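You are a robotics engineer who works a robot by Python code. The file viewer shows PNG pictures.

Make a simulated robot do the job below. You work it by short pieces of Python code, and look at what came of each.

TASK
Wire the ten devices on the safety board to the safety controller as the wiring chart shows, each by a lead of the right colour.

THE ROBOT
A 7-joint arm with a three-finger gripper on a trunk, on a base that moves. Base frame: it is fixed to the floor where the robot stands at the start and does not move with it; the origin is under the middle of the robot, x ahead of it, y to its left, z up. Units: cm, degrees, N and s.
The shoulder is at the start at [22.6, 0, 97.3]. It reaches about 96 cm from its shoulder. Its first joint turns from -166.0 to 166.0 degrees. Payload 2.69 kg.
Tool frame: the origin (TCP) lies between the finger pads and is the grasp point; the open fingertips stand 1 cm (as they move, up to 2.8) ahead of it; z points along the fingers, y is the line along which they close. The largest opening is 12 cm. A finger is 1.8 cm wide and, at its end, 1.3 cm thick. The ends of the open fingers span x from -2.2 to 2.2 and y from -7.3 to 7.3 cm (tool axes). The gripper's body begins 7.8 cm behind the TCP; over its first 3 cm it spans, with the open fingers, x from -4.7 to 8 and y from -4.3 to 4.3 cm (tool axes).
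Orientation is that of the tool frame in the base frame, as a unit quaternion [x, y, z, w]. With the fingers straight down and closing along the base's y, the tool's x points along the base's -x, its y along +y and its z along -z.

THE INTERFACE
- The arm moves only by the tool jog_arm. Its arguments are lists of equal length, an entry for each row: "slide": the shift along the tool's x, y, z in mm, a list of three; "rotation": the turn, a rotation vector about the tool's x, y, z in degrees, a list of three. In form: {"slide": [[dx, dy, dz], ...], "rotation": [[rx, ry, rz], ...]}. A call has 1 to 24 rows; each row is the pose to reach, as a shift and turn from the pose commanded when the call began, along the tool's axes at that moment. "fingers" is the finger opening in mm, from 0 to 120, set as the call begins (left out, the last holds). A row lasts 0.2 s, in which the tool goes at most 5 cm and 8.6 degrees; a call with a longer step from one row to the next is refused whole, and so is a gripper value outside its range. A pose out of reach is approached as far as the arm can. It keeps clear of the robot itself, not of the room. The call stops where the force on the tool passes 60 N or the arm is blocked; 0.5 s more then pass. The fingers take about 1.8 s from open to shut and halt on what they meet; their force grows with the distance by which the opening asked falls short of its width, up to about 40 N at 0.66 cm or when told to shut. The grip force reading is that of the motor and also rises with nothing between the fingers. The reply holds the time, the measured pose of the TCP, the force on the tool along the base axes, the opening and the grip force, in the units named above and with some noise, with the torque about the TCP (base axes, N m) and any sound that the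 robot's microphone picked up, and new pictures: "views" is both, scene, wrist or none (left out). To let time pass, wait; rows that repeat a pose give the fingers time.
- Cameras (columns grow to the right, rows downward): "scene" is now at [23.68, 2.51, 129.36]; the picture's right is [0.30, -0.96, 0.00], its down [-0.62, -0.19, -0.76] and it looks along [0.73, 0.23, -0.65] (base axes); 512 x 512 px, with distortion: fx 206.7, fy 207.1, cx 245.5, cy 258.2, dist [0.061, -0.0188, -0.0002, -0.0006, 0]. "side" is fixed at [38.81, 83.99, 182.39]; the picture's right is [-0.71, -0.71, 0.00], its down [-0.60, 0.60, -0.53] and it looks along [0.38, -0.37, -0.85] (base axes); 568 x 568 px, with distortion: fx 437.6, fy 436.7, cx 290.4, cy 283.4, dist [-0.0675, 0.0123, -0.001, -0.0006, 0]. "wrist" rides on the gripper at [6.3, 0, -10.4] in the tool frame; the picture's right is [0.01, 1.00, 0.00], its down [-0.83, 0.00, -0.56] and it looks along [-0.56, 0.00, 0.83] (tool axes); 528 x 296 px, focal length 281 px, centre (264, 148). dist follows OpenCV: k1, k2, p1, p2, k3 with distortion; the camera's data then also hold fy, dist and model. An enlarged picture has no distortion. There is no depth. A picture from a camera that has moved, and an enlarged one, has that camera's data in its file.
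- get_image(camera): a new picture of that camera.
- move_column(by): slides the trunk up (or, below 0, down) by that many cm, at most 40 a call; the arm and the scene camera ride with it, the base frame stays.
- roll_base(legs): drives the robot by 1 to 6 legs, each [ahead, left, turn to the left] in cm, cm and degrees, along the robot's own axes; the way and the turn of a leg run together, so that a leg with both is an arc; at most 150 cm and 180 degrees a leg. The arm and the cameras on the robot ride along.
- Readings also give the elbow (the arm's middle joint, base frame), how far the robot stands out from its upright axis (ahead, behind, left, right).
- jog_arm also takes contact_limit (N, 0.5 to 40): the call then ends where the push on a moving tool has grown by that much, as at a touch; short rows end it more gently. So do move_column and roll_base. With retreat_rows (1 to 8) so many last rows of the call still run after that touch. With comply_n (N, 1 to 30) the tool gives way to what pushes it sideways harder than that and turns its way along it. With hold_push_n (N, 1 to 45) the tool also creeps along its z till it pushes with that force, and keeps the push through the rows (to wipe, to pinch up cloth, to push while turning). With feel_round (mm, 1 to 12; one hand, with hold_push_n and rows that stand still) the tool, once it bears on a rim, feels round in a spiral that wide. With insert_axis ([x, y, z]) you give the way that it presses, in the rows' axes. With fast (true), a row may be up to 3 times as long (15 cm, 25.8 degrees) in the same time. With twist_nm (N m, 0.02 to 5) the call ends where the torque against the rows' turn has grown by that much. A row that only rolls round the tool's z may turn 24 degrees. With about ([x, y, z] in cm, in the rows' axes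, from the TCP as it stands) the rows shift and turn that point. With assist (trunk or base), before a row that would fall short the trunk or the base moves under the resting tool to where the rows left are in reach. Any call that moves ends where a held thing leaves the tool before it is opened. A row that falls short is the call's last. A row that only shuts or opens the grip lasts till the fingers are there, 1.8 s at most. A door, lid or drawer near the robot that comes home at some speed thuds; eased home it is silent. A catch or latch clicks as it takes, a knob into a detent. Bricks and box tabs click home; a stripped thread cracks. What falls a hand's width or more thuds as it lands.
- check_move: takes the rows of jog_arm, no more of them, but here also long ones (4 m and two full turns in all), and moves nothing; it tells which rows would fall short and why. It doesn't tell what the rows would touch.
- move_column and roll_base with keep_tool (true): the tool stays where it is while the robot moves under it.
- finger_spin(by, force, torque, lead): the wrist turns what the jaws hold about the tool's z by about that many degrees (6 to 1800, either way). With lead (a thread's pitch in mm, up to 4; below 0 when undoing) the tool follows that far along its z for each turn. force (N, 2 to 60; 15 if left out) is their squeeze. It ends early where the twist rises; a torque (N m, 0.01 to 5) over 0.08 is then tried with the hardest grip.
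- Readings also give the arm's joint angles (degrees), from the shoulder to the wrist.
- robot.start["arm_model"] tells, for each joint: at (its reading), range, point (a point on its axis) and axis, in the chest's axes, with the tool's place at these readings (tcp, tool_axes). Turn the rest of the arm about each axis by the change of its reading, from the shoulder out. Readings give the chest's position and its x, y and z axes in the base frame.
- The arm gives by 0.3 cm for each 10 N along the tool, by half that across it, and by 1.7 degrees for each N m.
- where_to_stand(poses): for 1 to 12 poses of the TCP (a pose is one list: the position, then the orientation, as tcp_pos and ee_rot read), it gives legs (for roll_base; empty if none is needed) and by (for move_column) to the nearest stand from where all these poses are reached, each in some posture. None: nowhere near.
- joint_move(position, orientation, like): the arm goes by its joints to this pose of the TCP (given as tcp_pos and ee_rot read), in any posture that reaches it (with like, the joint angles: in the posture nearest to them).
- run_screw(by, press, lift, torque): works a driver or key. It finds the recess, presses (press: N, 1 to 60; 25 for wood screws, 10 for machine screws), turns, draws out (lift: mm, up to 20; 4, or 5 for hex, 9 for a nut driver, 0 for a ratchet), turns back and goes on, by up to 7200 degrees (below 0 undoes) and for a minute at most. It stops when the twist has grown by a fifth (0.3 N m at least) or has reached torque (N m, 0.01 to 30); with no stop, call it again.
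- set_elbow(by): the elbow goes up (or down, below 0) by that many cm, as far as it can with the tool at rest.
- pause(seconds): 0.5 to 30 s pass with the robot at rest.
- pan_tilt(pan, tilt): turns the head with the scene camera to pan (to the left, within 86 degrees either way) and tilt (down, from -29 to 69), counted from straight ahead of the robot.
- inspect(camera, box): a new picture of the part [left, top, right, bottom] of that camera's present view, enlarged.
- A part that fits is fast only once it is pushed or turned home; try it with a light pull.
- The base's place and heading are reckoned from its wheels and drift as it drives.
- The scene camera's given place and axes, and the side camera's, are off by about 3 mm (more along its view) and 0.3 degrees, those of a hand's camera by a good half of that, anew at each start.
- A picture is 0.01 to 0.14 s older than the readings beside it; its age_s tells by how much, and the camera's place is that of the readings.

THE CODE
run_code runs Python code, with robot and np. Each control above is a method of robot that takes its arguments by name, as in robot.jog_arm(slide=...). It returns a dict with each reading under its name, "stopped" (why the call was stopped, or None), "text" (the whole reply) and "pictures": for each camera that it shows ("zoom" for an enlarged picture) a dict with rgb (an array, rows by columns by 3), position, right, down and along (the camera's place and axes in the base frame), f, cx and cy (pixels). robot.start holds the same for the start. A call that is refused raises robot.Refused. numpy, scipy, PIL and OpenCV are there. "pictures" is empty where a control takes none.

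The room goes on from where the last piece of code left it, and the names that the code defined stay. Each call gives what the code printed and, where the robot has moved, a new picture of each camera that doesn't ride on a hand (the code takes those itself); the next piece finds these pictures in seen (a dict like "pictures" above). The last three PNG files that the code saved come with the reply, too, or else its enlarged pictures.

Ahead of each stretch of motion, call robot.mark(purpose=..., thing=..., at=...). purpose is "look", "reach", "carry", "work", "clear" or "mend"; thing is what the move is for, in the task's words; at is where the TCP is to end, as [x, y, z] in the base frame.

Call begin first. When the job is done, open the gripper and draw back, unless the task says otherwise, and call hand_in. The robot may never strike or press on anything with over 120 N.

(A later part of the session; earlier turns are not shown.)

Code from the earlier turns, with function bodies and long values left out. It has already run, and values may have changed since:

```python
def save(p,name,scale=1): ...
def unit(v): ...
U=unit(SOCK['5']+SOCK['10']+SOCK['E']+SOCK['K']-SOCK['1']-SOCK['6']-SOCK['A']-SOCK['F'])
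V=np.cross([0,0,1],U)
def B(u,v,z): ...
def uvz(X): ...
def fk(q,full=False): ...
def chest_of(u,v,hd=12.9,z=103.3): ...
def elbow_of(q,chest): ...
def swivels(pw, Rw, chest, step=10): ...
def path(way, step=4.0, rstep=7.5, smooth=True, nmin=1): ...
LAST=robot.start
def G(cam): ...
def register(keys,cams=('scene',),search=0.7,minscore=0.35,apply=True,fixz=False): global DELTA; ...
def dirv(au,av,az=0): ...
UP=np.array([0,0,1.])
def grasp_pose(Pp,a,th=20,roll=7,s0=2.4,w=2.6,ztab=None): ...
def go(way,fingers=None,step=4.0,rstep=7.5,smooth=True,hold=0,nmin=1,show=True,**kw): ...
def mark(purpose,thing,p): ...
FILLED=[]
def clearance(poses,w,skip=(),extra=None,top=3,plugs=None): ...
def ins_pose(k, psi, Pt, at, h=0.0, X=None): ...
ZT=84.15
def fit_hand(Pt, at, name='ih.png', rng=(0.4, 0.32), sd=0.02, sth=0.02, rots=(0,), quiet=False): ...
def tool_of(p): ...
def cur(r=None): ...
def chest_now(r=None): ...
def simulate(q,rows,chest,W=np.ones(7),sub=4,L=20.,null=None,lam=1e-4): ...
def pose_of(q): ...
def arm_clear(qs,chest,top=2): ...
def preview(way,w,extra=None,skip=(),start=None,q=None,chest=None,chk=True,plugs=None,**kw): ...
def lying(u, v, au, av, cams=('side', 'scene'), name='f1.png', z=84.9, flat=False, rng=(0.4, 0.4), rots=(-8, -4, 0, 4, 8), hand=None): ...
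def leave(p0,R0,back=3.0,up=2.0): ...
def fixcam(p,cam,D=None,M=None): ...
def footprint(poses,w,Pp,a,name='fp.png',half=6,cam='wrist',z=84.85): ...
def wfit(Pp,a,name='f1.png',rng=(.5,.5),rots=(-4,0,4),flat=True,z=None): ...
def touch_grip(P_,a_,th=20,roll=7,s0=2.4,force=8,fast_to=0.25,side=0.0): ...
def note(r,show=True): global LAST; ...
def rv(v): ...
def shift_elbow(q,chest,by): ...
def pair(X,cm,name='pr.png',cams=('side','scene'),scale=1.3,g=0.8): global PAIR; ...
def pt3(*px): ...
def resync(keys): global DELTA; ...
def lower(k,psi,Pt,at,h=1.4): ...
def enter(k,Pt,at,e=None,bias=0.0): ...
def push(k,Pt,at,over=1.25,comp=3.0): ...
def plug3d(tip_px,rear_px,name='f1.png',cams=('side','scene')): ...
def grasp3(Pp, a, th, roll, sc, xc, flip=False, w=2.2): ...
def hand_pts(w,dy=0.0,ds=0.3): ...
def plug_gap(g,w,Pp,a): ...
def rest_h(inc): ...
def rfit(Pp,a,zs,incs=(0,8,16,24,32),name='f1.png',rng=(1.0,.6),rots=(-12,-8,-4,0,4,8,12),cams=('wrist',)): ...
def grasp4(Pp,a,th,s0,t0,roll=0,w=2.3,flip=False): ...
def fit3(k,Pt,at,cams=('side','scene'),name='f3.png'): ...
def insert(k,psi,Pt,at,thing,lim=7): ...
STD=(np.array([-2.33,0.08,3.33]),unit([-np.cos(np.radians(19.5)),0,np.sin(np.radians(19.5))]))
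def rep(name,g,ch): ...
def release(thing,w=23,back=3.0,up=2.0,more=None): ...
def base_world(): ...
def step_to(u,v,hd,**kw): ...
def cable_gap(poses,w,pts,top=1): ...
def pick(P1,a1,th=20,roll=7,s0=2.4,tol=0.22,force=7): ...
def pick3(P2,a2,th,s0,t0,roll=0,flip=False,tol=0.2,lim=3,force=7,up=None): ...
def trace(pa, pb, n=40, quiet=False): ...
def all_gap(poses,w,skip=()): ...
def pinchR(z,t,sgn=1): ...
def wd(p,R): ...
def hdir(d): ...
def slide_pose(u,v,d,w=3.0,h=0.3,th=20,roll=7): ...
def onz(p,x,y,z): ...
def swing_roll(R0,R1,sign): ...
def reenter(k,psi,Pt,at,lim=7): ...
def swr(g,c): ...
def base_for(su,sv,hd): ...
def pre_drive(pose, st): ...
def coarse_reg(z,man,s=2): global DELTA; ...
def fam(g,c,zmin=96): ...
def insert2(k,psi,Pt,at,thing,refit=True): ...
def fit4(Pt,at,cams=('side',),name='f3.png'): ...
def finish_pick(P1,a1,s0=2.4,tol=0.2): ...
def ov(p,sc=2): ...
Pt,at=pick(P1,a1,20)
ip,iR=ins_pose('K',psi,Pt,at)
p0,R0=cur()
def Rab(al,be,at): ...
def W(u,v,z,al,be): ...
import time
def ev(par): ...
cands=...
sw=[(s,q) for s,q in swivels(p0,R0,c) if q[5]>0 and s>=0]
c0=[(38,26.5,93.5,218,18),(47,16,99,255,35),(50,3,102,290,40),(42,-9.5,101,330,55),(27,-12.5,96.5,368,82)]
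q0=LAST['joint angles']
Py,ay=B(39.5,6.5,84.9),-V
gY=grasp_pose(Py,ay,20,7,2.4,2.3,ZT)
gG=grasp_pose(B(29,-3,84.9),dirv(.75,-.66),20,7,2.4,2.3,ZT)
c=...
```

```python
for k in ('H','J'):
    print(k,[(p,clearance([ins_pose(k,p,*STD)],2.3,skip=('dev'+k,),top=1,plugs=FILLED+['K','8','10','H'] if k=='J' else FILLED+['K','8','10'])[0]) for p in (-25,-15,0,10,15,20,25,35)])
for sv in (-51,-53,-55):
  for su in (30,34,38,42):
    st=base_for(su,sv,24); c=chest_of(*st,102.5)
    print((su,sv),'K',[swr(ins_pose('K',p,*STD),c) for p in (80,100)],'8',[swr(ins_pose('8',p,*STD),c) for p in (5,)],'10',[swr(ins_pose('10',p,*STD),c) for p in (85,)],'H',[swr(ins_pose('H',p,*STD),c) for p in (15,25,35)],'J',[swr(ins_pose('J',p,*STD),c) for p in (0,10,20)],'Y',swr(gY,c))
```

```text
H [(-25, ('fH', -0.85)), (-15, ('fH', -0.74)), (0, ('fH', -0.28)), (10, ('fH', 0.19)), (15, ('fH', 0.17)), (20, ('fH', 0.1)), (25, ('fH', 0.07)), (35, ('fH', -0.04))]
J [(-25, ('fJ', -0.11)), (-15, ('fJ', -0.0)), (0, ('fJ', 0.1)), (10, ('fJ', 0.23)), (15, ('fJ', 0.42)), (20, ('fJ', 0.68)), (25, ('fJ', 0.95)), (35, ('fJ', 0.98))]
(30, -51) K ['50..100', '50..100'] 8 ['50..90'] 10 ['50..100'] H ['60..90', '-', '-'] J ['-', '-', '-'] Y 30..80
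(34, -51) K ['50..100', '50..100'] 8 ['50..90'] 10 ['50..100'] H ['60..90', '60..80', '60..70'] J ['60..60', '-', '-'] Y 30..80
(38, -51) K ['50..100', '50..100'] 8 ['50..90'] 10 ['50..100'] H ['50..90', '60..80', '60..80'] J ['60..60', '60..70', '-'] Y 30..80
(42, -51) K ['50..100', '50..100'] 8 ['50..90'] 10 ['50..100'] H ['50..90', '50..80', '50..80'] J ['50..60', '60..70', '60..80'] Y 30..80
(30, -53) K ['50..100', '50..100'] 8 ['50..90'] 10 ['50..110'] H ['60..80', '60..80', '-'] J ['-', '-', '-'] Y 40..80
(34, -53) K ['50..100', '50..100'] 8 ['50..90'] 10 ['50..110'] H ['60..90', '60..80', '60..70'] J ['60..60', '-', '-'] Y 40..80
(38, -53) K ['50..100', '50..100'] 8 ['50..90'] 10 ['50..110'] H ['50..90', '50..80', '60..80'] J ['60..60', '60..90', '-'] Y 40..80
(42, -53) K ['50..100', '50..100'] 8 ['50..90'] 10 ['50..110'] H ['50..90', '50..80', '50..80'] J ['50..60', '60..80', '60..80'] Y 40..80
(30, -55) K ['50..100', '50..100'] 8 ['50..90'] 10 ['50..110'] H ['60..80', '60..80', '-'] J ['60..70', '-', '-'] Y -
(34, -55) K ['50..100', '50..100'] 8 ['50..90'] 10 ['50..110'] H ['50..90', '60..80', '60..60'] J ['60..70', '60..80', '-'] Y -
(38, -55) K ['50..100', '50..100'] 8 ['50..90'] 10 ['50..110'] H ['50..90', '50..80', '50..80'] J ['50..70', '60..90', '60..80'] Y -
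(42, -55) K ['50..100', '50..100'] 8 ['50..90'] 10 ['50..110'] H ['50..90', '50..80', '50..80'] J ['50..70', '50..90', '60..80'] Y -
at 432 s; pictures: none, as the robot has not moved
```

```python
c=chest_now(); q0=LAST['joint angles']
def ev2(par1,par2,sh,psi,hd=24.5):
    st=base_for(*sh,hd); c1=chest_of(*st,c[0][2]); ip,iR=ins_pose('K',psi,Pt,at)
    w1=[(p0+UP*2.5+U*0.3-V*0.4,R0)]+[W(*x) for x in par1]
    rows=path([(p0,R0)]+w1); qs=simulate(q0,rows,c,sub=2)
    Rr=c1[1]@c[1].T; s2=(c1[0]+Rr@(w1[-1][0]-c[0]),Rr@w1[-1][1])
    w2=[W(*x) for x in par2]+[(ip+UP*3.3,iR),(ip,iR)]
    rows2=path([s2]+w2); q2=simulate(qs[-1],rows2,c1,sub=2); el=np.array([uvz(elbow_of(x,c1)) for x in q2])
    p,R=fk(q2[-1]); miss=np.linalg.norm(c1[0]+c1[1]@p-rows2[-1][0])
    print(sh,psi,'after drive',uvz(s2[0]+s2[1]@Pt).round(0),'q6max',qs[:,5].max().round(0),'elb',el[0].round(0),el[-1].round(0),arm_clear(q2,c1),'q1',q2[:,0].max().round(0),'q4',q2[:,3].max().round(0),'miss',round(miss,2),q2[-1].round(0),clearance(rows+rows2[:-2],1.5,skip=('table',),top=2))
for sh in [(42,-53),(38,-53)]:
  for psi in (90,108):
    ev2([(37,27,93,215,20),(43,22,99,245,45)],[(51,-6,102,300,60),(42,-15,101,340,75),(27,-13,96.5,270+psi-5,88)],sh,psi)
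    ev2([(37,27,93,230,15),(43,22,97,300,35)],[(50,-6,99,350,65),(42,-15,99,270+psi,85),(27,-13,96.5,270+psi,90)],sh,psi)
```

```text
(42, -53) 90 after drive [50.  4. 99.] q6max 105.0 elb [ 69. -36. 118.] [ 67. -35.  82.] [('table', 0.6), ('box', 17.1)] q1 97.0 q4 126.0 miss 0.0 [ 71.  56. -73. 122. -71.  63. -37.] [('devK', 6.68), ('fK', 6.83)]
(42, -53) 90 after drive [50.  4. 97.] q6max 106.0 elb [ 70. -32. 111.] [ 67. -35.  83.] [('table', 0.8), ('card', 12.7)] q1 86.0 q4 122.0 miss 0.0 [ 72.  57. -73. 122. -70.  62. -38.] [('devK', 6.87), ('fK', 7.0)]
(42, -53) 108 after drive [50.  4. 99.] q6max 105.0 elb [ 69. -36. 118.] [ 64. -30.  84.] [('table', -1.6), ('box', 15.6)] q1 97.0 q4 125.0 miss 0.0 [ 61.  58. -67. 107. -57.  78. -53.] [('devK', 6.58), ('fK', 6.8)]
(42, -53) 108 after drive [50.  4. 97.] q6max 106.0 elb [ 70. -32. 111.] [ 64. -30.  84.] [('table', -1.3), ('card', 13.3)] q1 82.0 q4 107.0 miss 0.0 [ 61.  59. -68. 107. -57.  77. -54.] [('devK', 6.67), ('fK', 6.82)]
(38, -53) 90 after drive [46.  4. 99.] q6max 105.0 elb [ 65. -36. 118.] [ 64. -37.  82.] [('table', 1.3), ('board', 18.4)] q1 100.0 q4 123.0 miss 0.0 [ 76.  55. -71. 122. -67.  67. -41.] [('devK', 6.68), ('fK', 6.83)]
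(38, -53) 90 after drive [46.  4. 97.] q6max 106.0 elb [ 66. -33. 110.] [ 64. -37.  82.] [('table', 1.5), ('card', 13.7)] q1 89.0 q4 122.0 miss 0.0 [ 76.  56. -72. 122. -67.  67. -41.] [('devK', 6.88), ('fK', 7.01)]
(38, -53) 108 after drive [46.  4. 99.] q6max 105.0 elb [ 65. -36. 118.] [ 61. -32.  84.] [('table', -0.9), ('board', 17.5)] q1 100.0 q4 120.0 miss 0.0 [ 65.  58. -66. 107. -55.  82. -55.] [('devK', 6.58), ('fK', 6.8)]
(38, -53) 108 after drive [46.  4. 97.] q6max 106.0 elb [ 67. -33. 110.] [ 62. -32.  84.] [('table', -0.6), ('card', 14.4)] q1 83.0 q4 107.0 miss 0.0 [ 65.  59. -67. 107. -54.  81. -56.] [('devK', 6.67), ('fK', 6.82)]
at 432 s; pictures: none, as the robot has not moved
```

```python
for sh in [(42,-53),(38,-53)]:
  for psi in (90,100):
    ev2([(37,27,93,215,25),(44,22,99,260,70)],[(50,-4,100,290,90),(42,-13,99,325,90),(27,-13,96.5,270+psi-5,90)],sh,psi)
    ev2([(37,27,93,215,25),(44,22,99,270,85)],[(49,-4,100,310,90),(40,-13,99,340,90),(27,-13,96.5,270+psi-3,90)],sh,psi)
    ev2([(37,27,93,215,25),(44,22,99,260,60)],[(50,-4,100,290,80),(42,-13,99,325,88),(27,-13,96.5,270+psi-5,90)],sh,psi)
    ev2([(37,27,93,225,25),(44,22,99,285,70)],[(50,-4,100,320,85),(42,-13,99,345,90),(27,-13,96.5,270+psi,90)],sh,psi)
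```

```text
(42, -53) 90 after drive [51.  4. 99.] q6max 105.0 elb [ 74. -45. 115.] [ 71. -35.  90.] [('table', 5.1), ('box', 15.8)] q1 118.0 q4 138.0 miss 0.0 [ 75.  71. -83. 122. -58.  49. -45.] [('devK', 6.87), ('fK', 6.97)]
(42, -53) 90 after drive [51.  4. 99.] q6max 105.0 elb [ 76. -49. 113.] [ 71. -35.  91.] [('table', 5.8), ('box', 15.9)] q1 111.0 q4 131.0 miss 0.0 [ 75.  73. -84. 122. -56.  47. -47.] [('devK', 6.87), ('fK', 6.99)]
(42, -53) 90 after drive [51.  4. 99.] q6max 105.0 elb [ 74. -42. 115.] [ 69. -35.  86.] [('table', 2.8), ('box', 16.0)] q1 111.0 q4 136.0 miss 0.0 [ 74.  64. -78. 122. -64.  55. -41.] [('devK', 6.89), ('fK', 7.01)]
(42, -53) 90 after drive [51.  4. 99.] q6max 105.0 elb [ 77. -45. 106.] [ 69. -35.  85.] [('table', 2.3), ('box', 16.2)] q1 99.0 q4 122.0 miss 0.0 [ 73.  62. -77. 122. -66.  57. -40.] [('devK', 6.76), ('fK', 6.85)]
(42, -53) 100 after drive [51.  4. 99.] q6max 105.0 elb [ 74. -45. 115.] [ 69. -32.  89.] [('table', 3.6), ('box', 14.8)] q1 118.0 q4 138.0 miss 0.0 [ 69.  69. -79. 114. -51.  60. -55.] [('devK', 6.87), ('fK', 7.04)]
(42, -53) 100 after drive [51.  4. 99.] q6max 105.0 elb [ 76. -49. 113.] [ 69. -32.  90.] [('table', 4.4), ('box', 14.8)] q1 112.0 q4 131.0 miss 0.0 [ 70.  71. -81. 114. -49.  59. -56.] [('devK', 6.64), ('fK', 6.77)]
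(42, -53) 100 after drive [51.  4. 99.] q6max 105.0 elb [ 74. -42. 115.] [ 67. -32.  86.] [('table', 1.3), ('box', 15.4)] q1 111.0 q4 136.0 miss 0.0 [ 68.  64. -75. 114. -57.  65. -51.] [('devK', 6.65), ('fK', 6.78)]
(42, -53) 100 after drive [51.  4. 99.] q6max 105.0 elb [ 77. -45. 106.] [ 67. -32.  85.] [('table', 0.8), ('box', 15.4)] q1 99.0 q4 120.0 miss 0.0 [ 68.  62. -74. 114. -58.  66. -50.] [('devK', 6.74), ('fK', 6.88)]
(38, -53) 90 after drive [47.  4. 99.] q6max 105.0 elb [ 71. -46. 115.] [ 68. -37.  89.] [('table', 4.9), ('board', 18.4)] q1 119.0 q4 134.0 miss 0.0 [ 80.  69. -81. 122. -56.  55. -49.] [('devK', 6.87), ('fK', 6.97)]
(38, -53) 90 after drive [47.  4. 99.] q6max 105.0 elb [ 72. -50. 113.] [ 69. -37.  90.] [('table', 5.9), ('board', 18.4)] q1 113.0 q4 131.0 miss 0.0 [ 80.  72. -83. 122. -53.  52. -51.] [('devK', 6.87), ('fK', 6.99)]
(38, -53) 90 after drive [47.  4. 99.] q6max 105.0 elb [ 70. -43. 115.] [ 66. -37.  85.] [('table', 3.2), ('board', 18.4)] q1 112.0 q4 131.0 miss 0.0 [ 79.  62. -77. 122. -61.  60. -45.] [('devK', 6.89), ('fK', 7.01)]
(38, -53) 90 after drive [47.  4. 99.] q6max 105.0 elb [ 73. -46. 105.] [ 66. -37.  85.] [('table', 2.8), ('board', 18.4)] q1 100.0 q4 122.0 miss 0.0 [ 78.  61. -76. 122. -63.  62. -44.] [('devK', 6.76), ('fK', 6.85)]
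(38, -53) 100 after drive [47.  4. 99.] q6max 105.0 elb [ 71. -46. 115.] [ 66. -34.  88.] [('table', 3.4), ('box', 18.1)] q1 119.0 q4 134.0 miss 0.0 [ 74.  68. -78. 113. -50.  65. -57.] [('devK', 6.87), ('fK', 7.04)]
(38, -53) 100 after drive [47.  4. 99.] q6max 105.0 elb [ 72. -50. 113.] [ 67. -34.  90.] [('table', 4.5), ('box', 18.0)] q1 113.0 q4 131.0 miss 0.0 [ 74.  71. -80. 113. -47.  63. -59.] [('devK', 6.64), ('fK', 6.77)]
(38, -53) 100 after drive [47.  4. 99.] q6max 105.0 elb [ 70. -43. 115.] [ 65. -34.  86.] [('table', 1.7), ('board', 18.2)] q1 113.0 q4 132.0 miss 0.0 [ 72.  63. -74. 113. -54.  70. -53.] [('devK', 6.65), ('fK', 6.78)]
(38, -53) 100 after drive [47.  4. 99.] q6max 105.0 elb [ 73. -46. 105.] [ 64. -34.  85.] [('table', 1.3), ('board', 18.2)] q1 100.0 q4 116.0 miss 0.0 [ 72.  61. -73. 113. -56.  71. -52.] [('devK', 6.74), ('fK', 6.88)]
at 432 s; pictures: none, as the robot has not moved
```

```python
psi=90; ip,iR=ins_pose('K',psi,Pt,at)
w1=[(p0+UP*2.5+U*0.3-V*0.4,R0)]+[W(*x) for x in [(38,27.5,93,215,25),(46,23,99,270,85)]]
preview(w1,1.5,skip=('table',))
mark('carry','orange lead to device K',ip+UP*3.3)
go(w1)
pair(B(42,22,92),24)
```

```text
hand [('card', 9.76), ('board', 10.78), ('chartbase', 11.11)] arm [('card', 9.8), ('chart', 11.8)] 
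 q end [  97.  107.  -79.  129. -129.   48.   71.] elbow [ 69. -28. 113.] lowest [ 47.  -1. 108.] q1max 97.0 q4max 129.0 q6 48.0 105.0 maxstep 8.0 miss 0.00
16 every row is in reach
t 435.4 stop  | tcp [ 46.31  20.71 102.37] Fuv [ 0.37 -0.19 -1.  ] grip 1.48 24.4  
   q [  96.   99.  -76.  129. -128.   54.   64.] elb [ 70. -28. 108.] []
   err [-0.06  0.18 -0.11] 0.61
at 436 s; pictures: scene, side, pr.png
```

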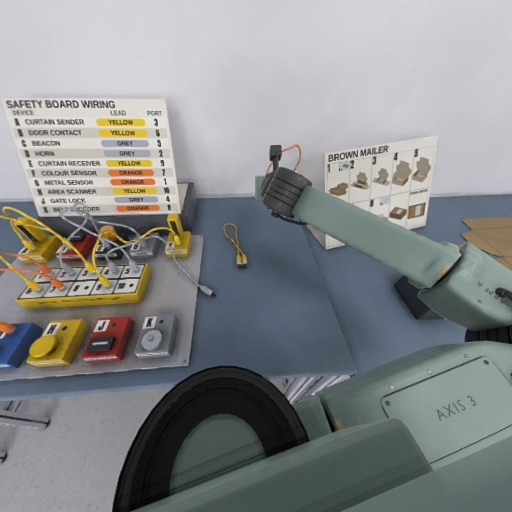

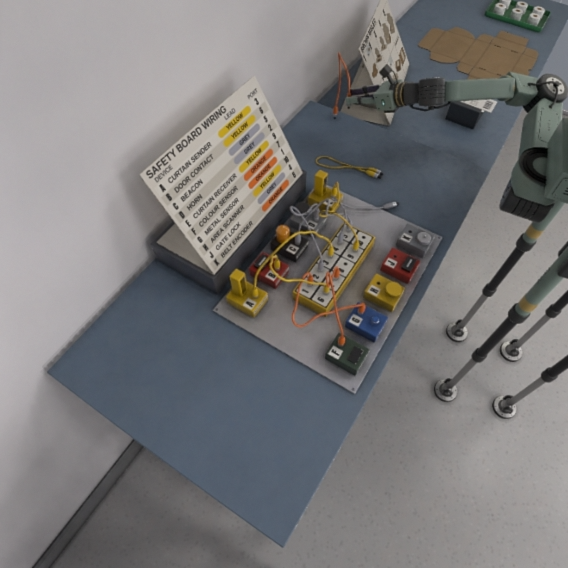

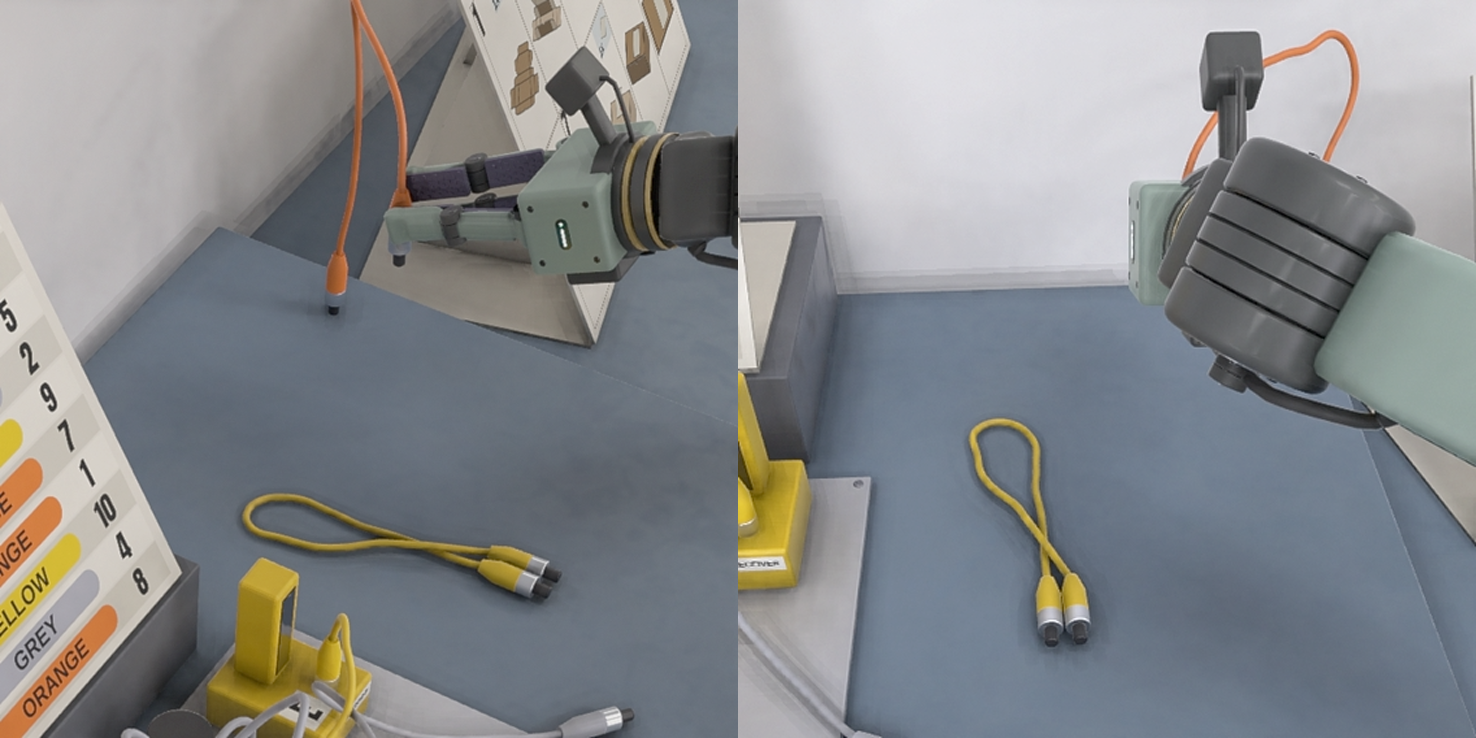

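```python
st=base_for(42,-53,24.5); print(st)
go([W(47,19.5,95,272,88)],show=False)
r=step_to(*st)
print(uvz(cur()[0]), LAST['joint angles'])
register(['8','10','H','J','K'],search=1.2,fixz=True,apply=False)
pair(B(48,8,90),24)
```

```text
(np.float64(46.563076011899696), np.float64(-75.23664402084148), 24.5)
leg [-18.9  -2.5  -0.2]
t 439.2 stop  | tcp [53.45 -0.14 98.38] Fuv [-0.03  0.32 -1.1 ] grip 1.48 24.3  
   q [ 103.   93.  -80.  136. -138.   50.   63.] elb [ 77. -50. 104.] []
   base [ 45.97 -74.69] 24.7
[53.29 -0.19 98.36] [103.0, 92.8, -80.1, 136.0, -137.7, 49.9, 63.4]
scene 8 [0.19 0.31 0.  ] 0.72
scene 10 [0.22 0.34 0.  ] 0.83
scene H [0.2  0.32 0.  ] 0.68
scene J [0.22 0.31 0.  ] 0.62
scene K [0.22 0.32 0.  ] 0.67
DELTA [ 0.54 -1.39  0.07 -0.7 ] rms 0.15 5
at 440 s; pictures: scene, side, reg.png, pr.png
```

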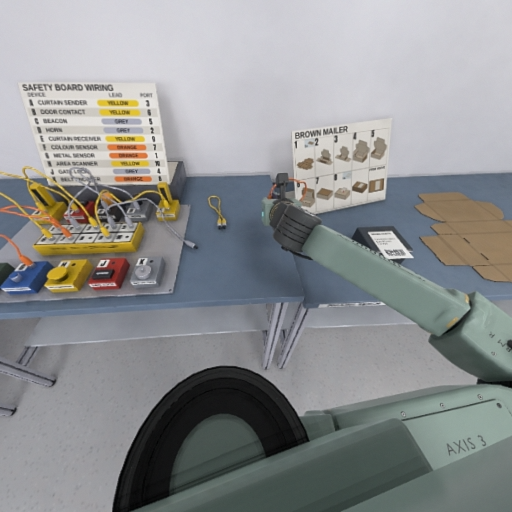

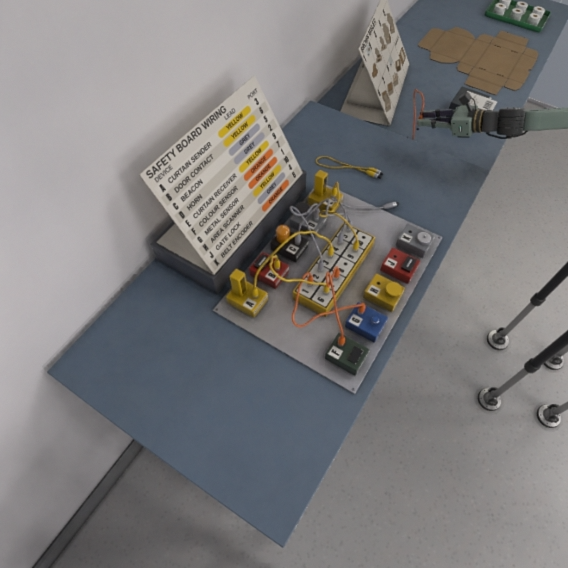

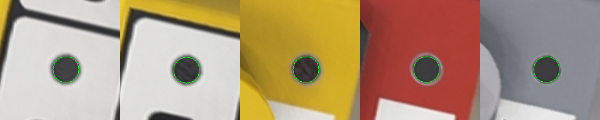

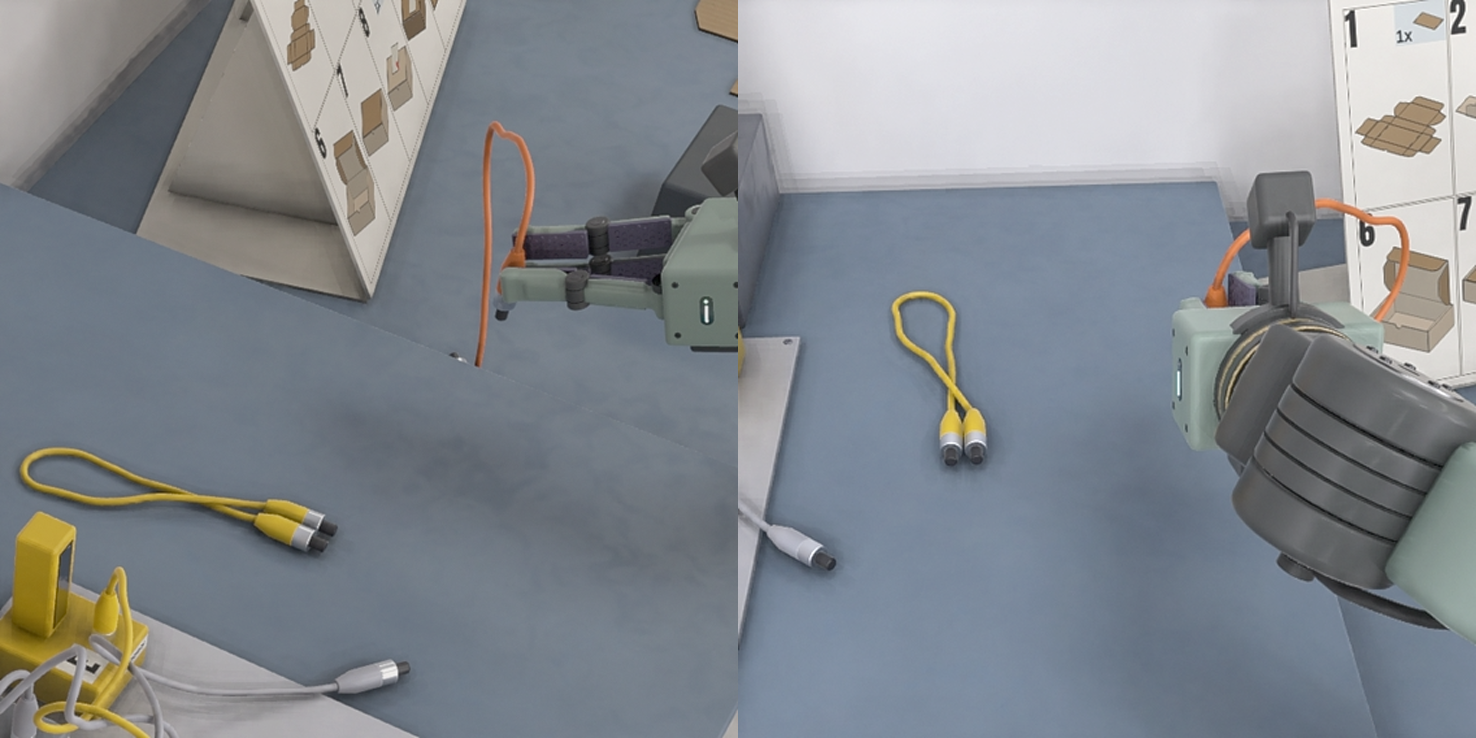

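```python
register(['8','10','H','J','K'],search=0.8,fixz=True)
save(G('wrist'),'w.png',2)
ip,iR=ins_pose('K',psi,Pt,at)
way=[W(53.5,2,101,274,88),W(51,0,104,280,88),W(45,-5,103,292,90),W(41,-10,96.5,310,90),W(34,-13,95,335,90),W(26,-12.6,94,355,90),(ip+UP*3.3,iR)]
preview(way,1.5,skip=('table',))
preview(way+[(ip,iR)],1.5,skip=('table','devK'),chk=False)
pair(B(61,4,84),7)
```

```text
scene 8 [0.19 0.31 0.  ] 0.72
scene 10 [0.22 0.34 0.  ] 0.83
scene H [0.2  0.32 0.  ] 0.67
scene J [0.22 0.31 0.  ] 0.61
scene K [0.22 0.32 0.  ] 0.67
DELTA [ 0.54 -1.39  0.07 -0.7 ] rms 0.14 5
 hand [('pinK', 3.4), ('devK', 3.57), ('fK', 3.58)] arm [('table', 6.9), ('box', 15.9)] 
 q end [ 75.  73. -78. 123. -56.  50. -42.] elbow [ 71. -34.  91.] lowest [ 71. -34.  91.] q1max 116.0 q4max 144.0 q6 27.0 53.0 maxstep 19.0 miss 0.00
15 every row is in reach
 hand [('fK', 0.34), ('pinK', 1.83), ('board', 3.71)] arm [('table', 4.7), ('box', 16.0)] 
 q end [ 76.  70. -82. 123. -58.  50. -45.] elbow [ 71. -35.  89.] lowest [ 71. -35.  89.] q1max 116.0 q4max 144.0 q6 27.0 53.0 maxstep 19.0 miss 0.00
at 440 s; pictures: scene, side, reg.png, w.png, pr.png
```

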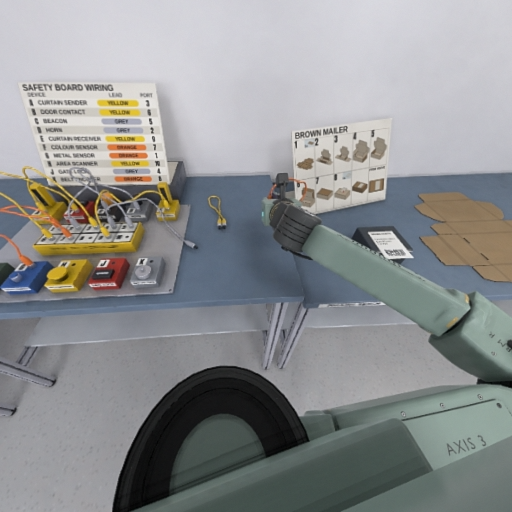

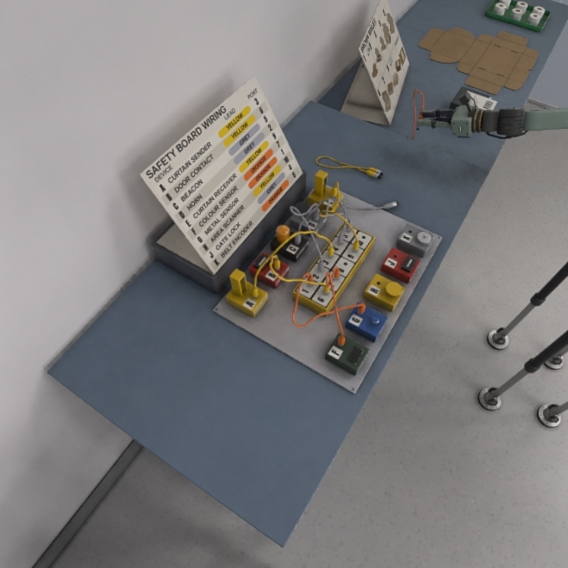

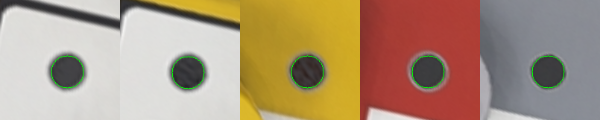

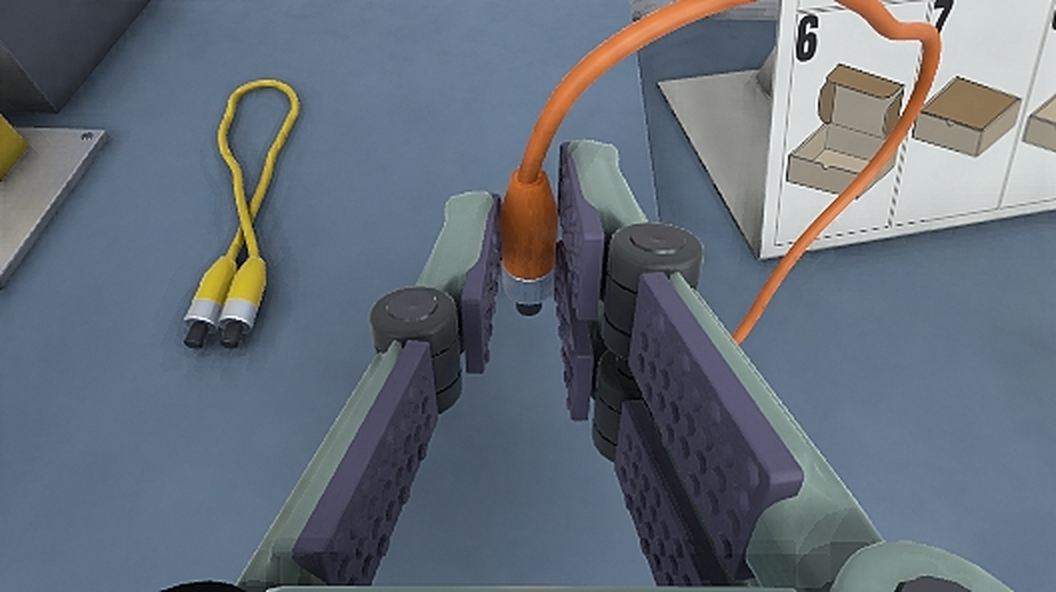

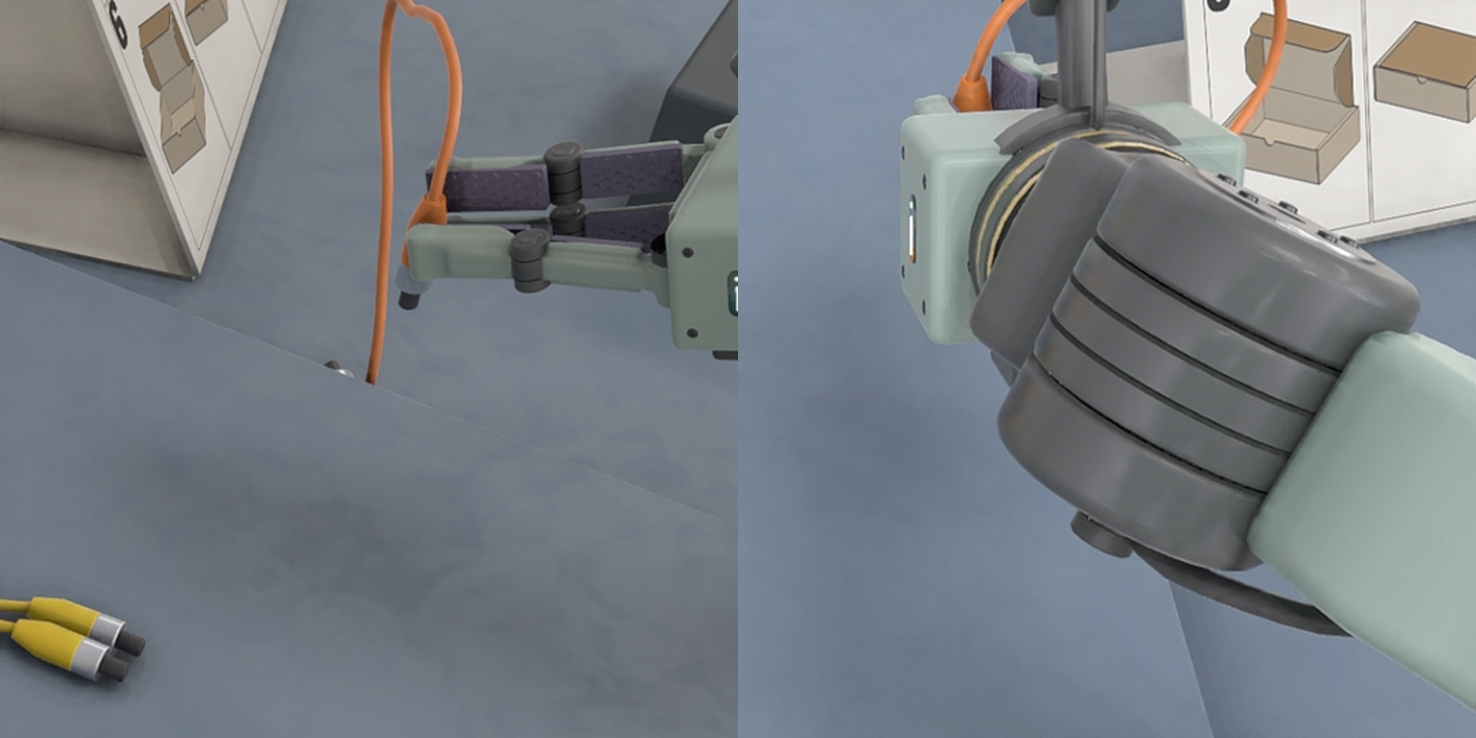

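```python
c=chest_now()
for p in (60,65,70,75,80,90): print(p,clearance([ins_pose('K',p,Pt,at)],2.3,skip=('devK',)),swr(ins_pose('K',p,Pt,at),c))
psi=75; ip,iR=ins_pose('K',psi,Pt,at)
wayA=[W(53.5,2,101,274,88),W(51,1,104,280,88),W(45,-3,102.5,298,90),W(41,-7.5,94,314,90),W(39,-9,89,318,90)]
wayB=[W(31,-13.5,90,335,90),W(24,-13.3,92,343,90),(ip+UP*3.3,iR)]
preview(wayA+wayB,1.5)
preview(wayA+wayB+[(ip,iR)],1.5,skip=('devK',),chk=False)
```

```text
60 [('fK', 0.26), ('pinK', 1.1), ('board', 3.68)] 60..100
65 [('fK', 0.26), ('pinK', 1.22), ('board', 3.68)] 60..100
70 [('fK', 0.26), ('pinK', 1.3), ('board', 3.68)] 60..100
75 [('fK', 0.26), ('pinK', 1.35), ('board', 3.68)] 60..100
80 [('fK', 0.26), ('pinK', 1.37), ('board', 3.68)] 60..100
90 [('fK', 0.26), ('pinK', 1.43), ('board', 3.68)] 50..100
 hand [('pinK', 3.33), ('devK', 3.57), ('fK', 3.58)] arm [('table', 10.9), ('box', 18.4)] 
 q end [ 81.  81. -83. 135. -73.  32. -19.] elbow [ 74. -37.  96.] lowest [ 76. -50.  92.] q1max 112.0 q4max 141.0 q6 28.0 48.0 maxstep 14.0 miss 0.00
15 every row is in reach
 hand [('fK', 0.29), ('pinK', 1.75), ('board', 3.71)] arm [('table', 8.5), ('board', 17.8)] 
 q end [ 82.  78. -88. 135. -76.  31. -22.] elbow [ 74. -38.  94.] lowest [ 76. -50.  92.] q1max 112.0 q4max 141.0 q6 28.0 48.0 maxstep 14.0 miss 0.00
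at 440 s; pictures: scene, side
```

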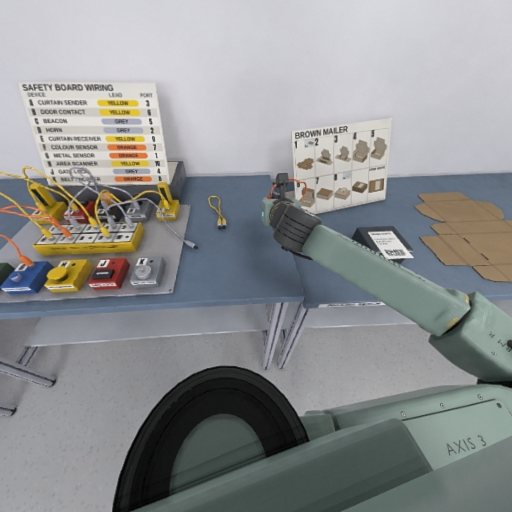

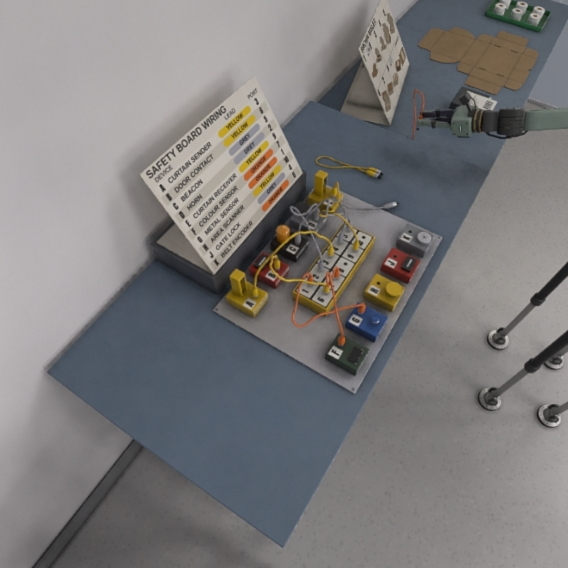

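```python
mark('carry','orange lead to device K',ip+UP*3.3)
go(wayA,step=3.0)
pair(B(45,-2,90),18)
```

```text
t 443.9 stop  | tcp [ 40.86 -10.33  92.32] Fuv [-0.7  -0.34  0.  ] grip 1.48 24.4  
   q [111.  78. -87. 139. -80.  32. -16.] elb [ 77. -55.  93.] []
   err [ 0.12  0.28 -0.03] 0.29
at 444 s; pictures: scene, side, pr.png
```

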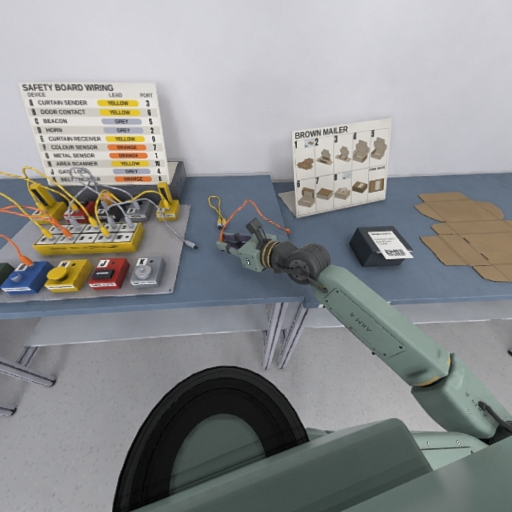

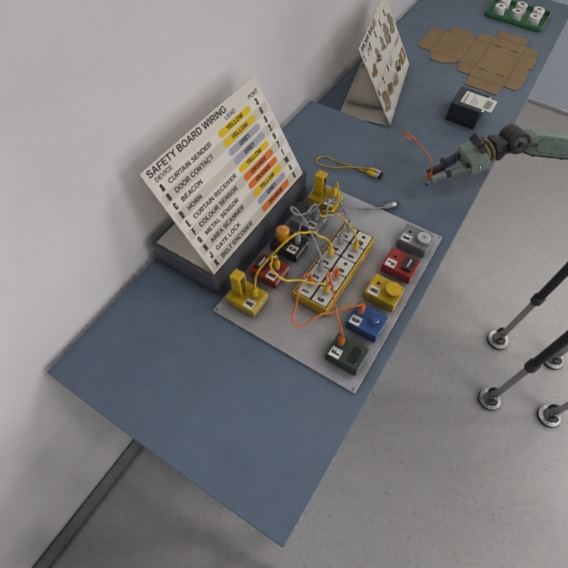

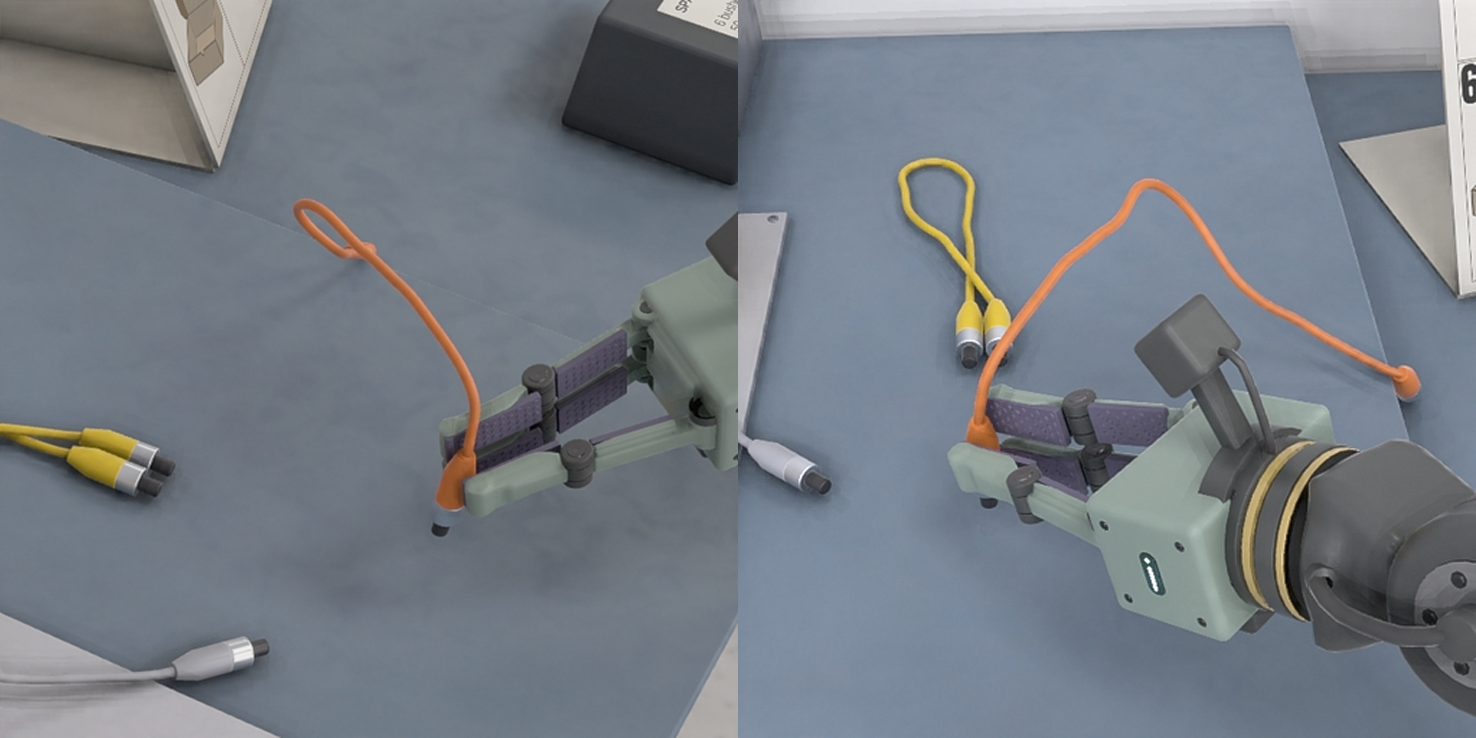

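```python
pair(B(60.5,3,84),5)
```

```text
at 444 s; pictures: pr.png
```

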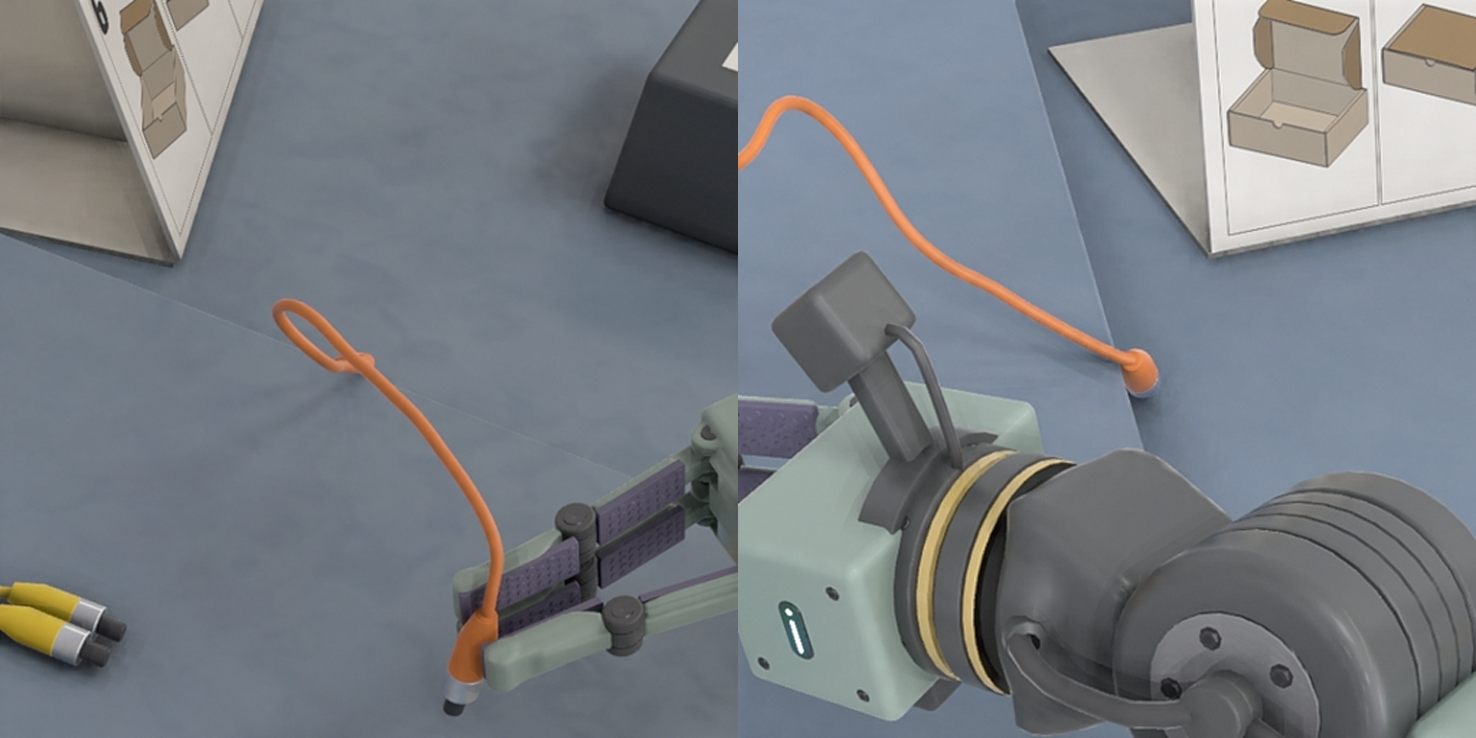

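```python
wayB=[W(31,-13,92.5,335,90),W(24,-13.0,93.5,343,90),(ip+UP*3.3,iR)]
go(wayB,step=2.0,contact_limit=5,hold=1)
pair(B(38,-3,90),22)
```

```text
t 453.0 stop  | tcp [ 21.77 -12.81  94.65] Fuv [ 0.15 -0.24 -0.6 ] grip 1.48 24.4  
   q [ 81.  81. -83. 135. -74.  32. -18.] elb [ 74. -37.  96.] []
   err [-0.22 -0.12  0.08] 0.48
at 454 s; pictures: scene, side, pr.png
```

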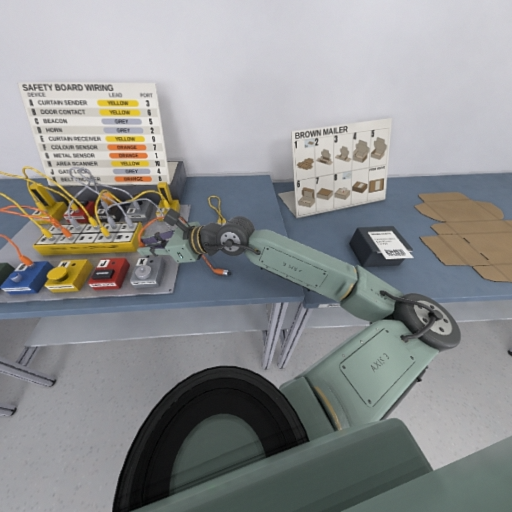

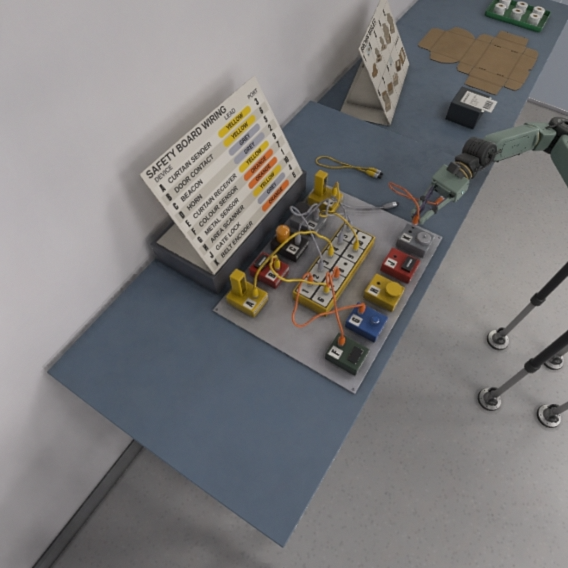

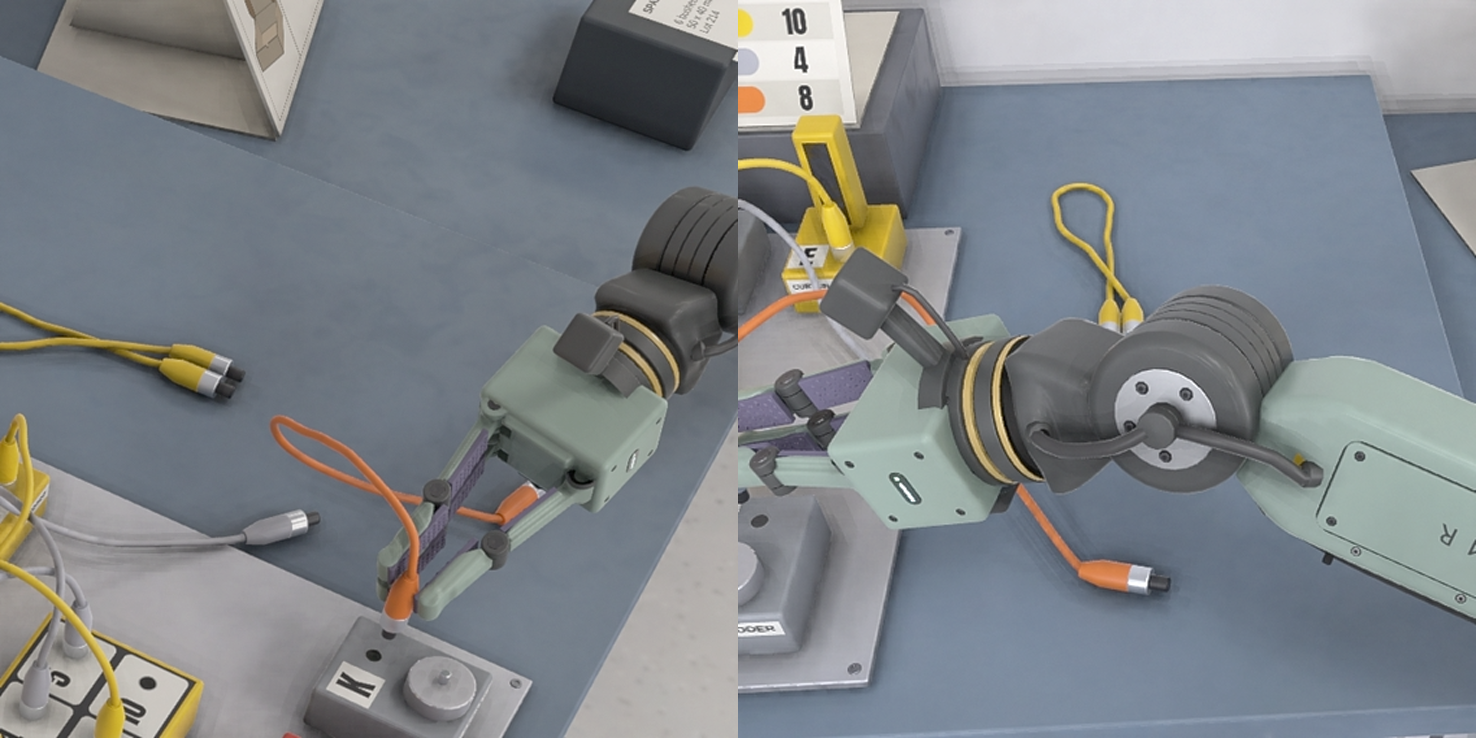

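```python
Pt1,at1=fit_hand(Pt,at,sd=.03)
resync(['K'])
Pt3,at3=fit3('K',Pt1,at1)
```

```text
in hand: shoulder [-2.29  0.06  3.33] theta 18.7 yaw 0.2 s0 2.39 t0 0.08
   n 92 med 0.01
   K [0.17 0.21] 0.89
   shift [0.17 0.21 0.  ]
   side socket K off [-0.   -0.01] score 0.89
   scene socket K off [ 0.01 -0.02] score 0.56
plug [ 19.46 -12.54  91.43] dir [ 0.01 -0.   -1.  ] [(90, 0.019), (83, 0.013), (38, 0.01)]
in hand: shoulder [-2.17  0.07  3.17] theta 19.2 yaw 0.2 s0 2.22 t0 0.21
at 454 s; pictures: ih.png, f3.png
```

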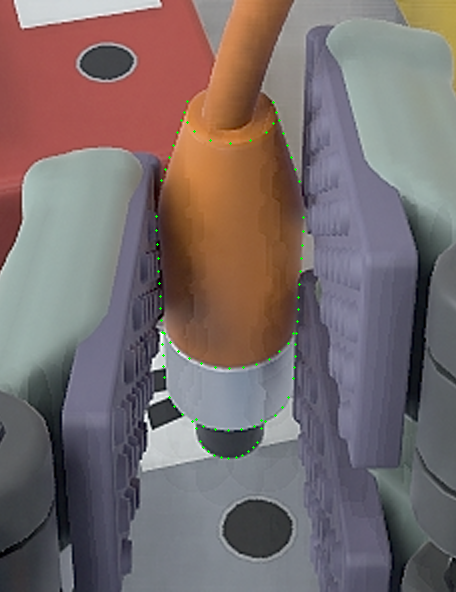

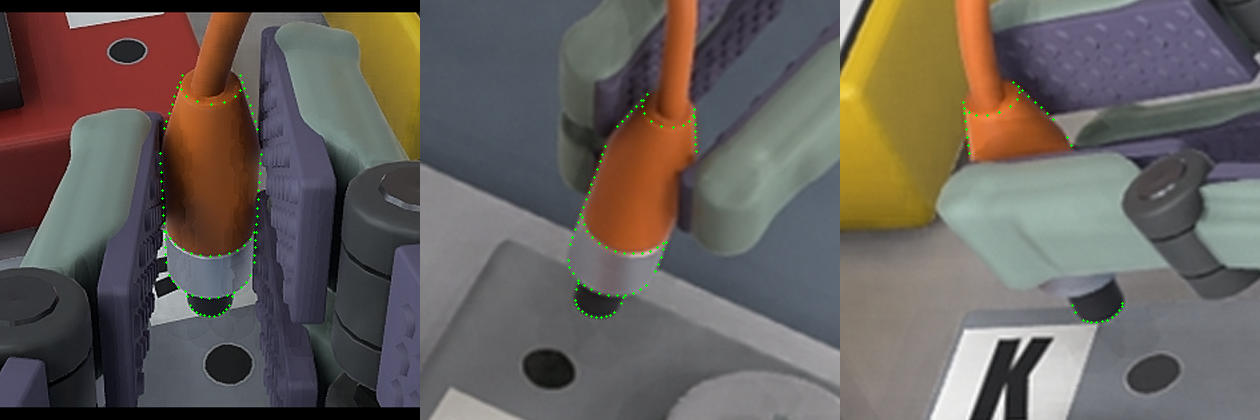

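```python
Pt,at=0.75*Pt3+0.25*Pt1,unit(at3+at1)
ok=insert2('K',psi,Pt,at,'orange lead into device K'); print(ok)
```

```text
tip - socket [-0.12  0.01  0.55]
t 457.7 stop stopped in row 11: the force on the tool changed by as much as was ask | tcp [ 21.95 -12.87  91.81] Fuv [ 0.52 -1.67  2.3 ] grip 1.48 23.9  
   q [ 83.  77. -88. 134. -75.  32. -23.] elb [ 73. -38.  93.] []
   shoulder - socket [ 0.06 -0.07  0.53]
t 460.4 stop  | tcp [ 21.78 -12.72  91.17] Fuv [-1.81 -0.69 -9.2 ] grip 1.48 24.7 HEARD snap 
   q [ 82.  77. -88. 134. -75.  32. -23.] elb [ 73. -38.  93.] []
   shoulder - socket [-0.02 -0.11 -0.2 ] lean [-0.02 -0.5 ]
True
at 460 s; pictures: scene, side
```

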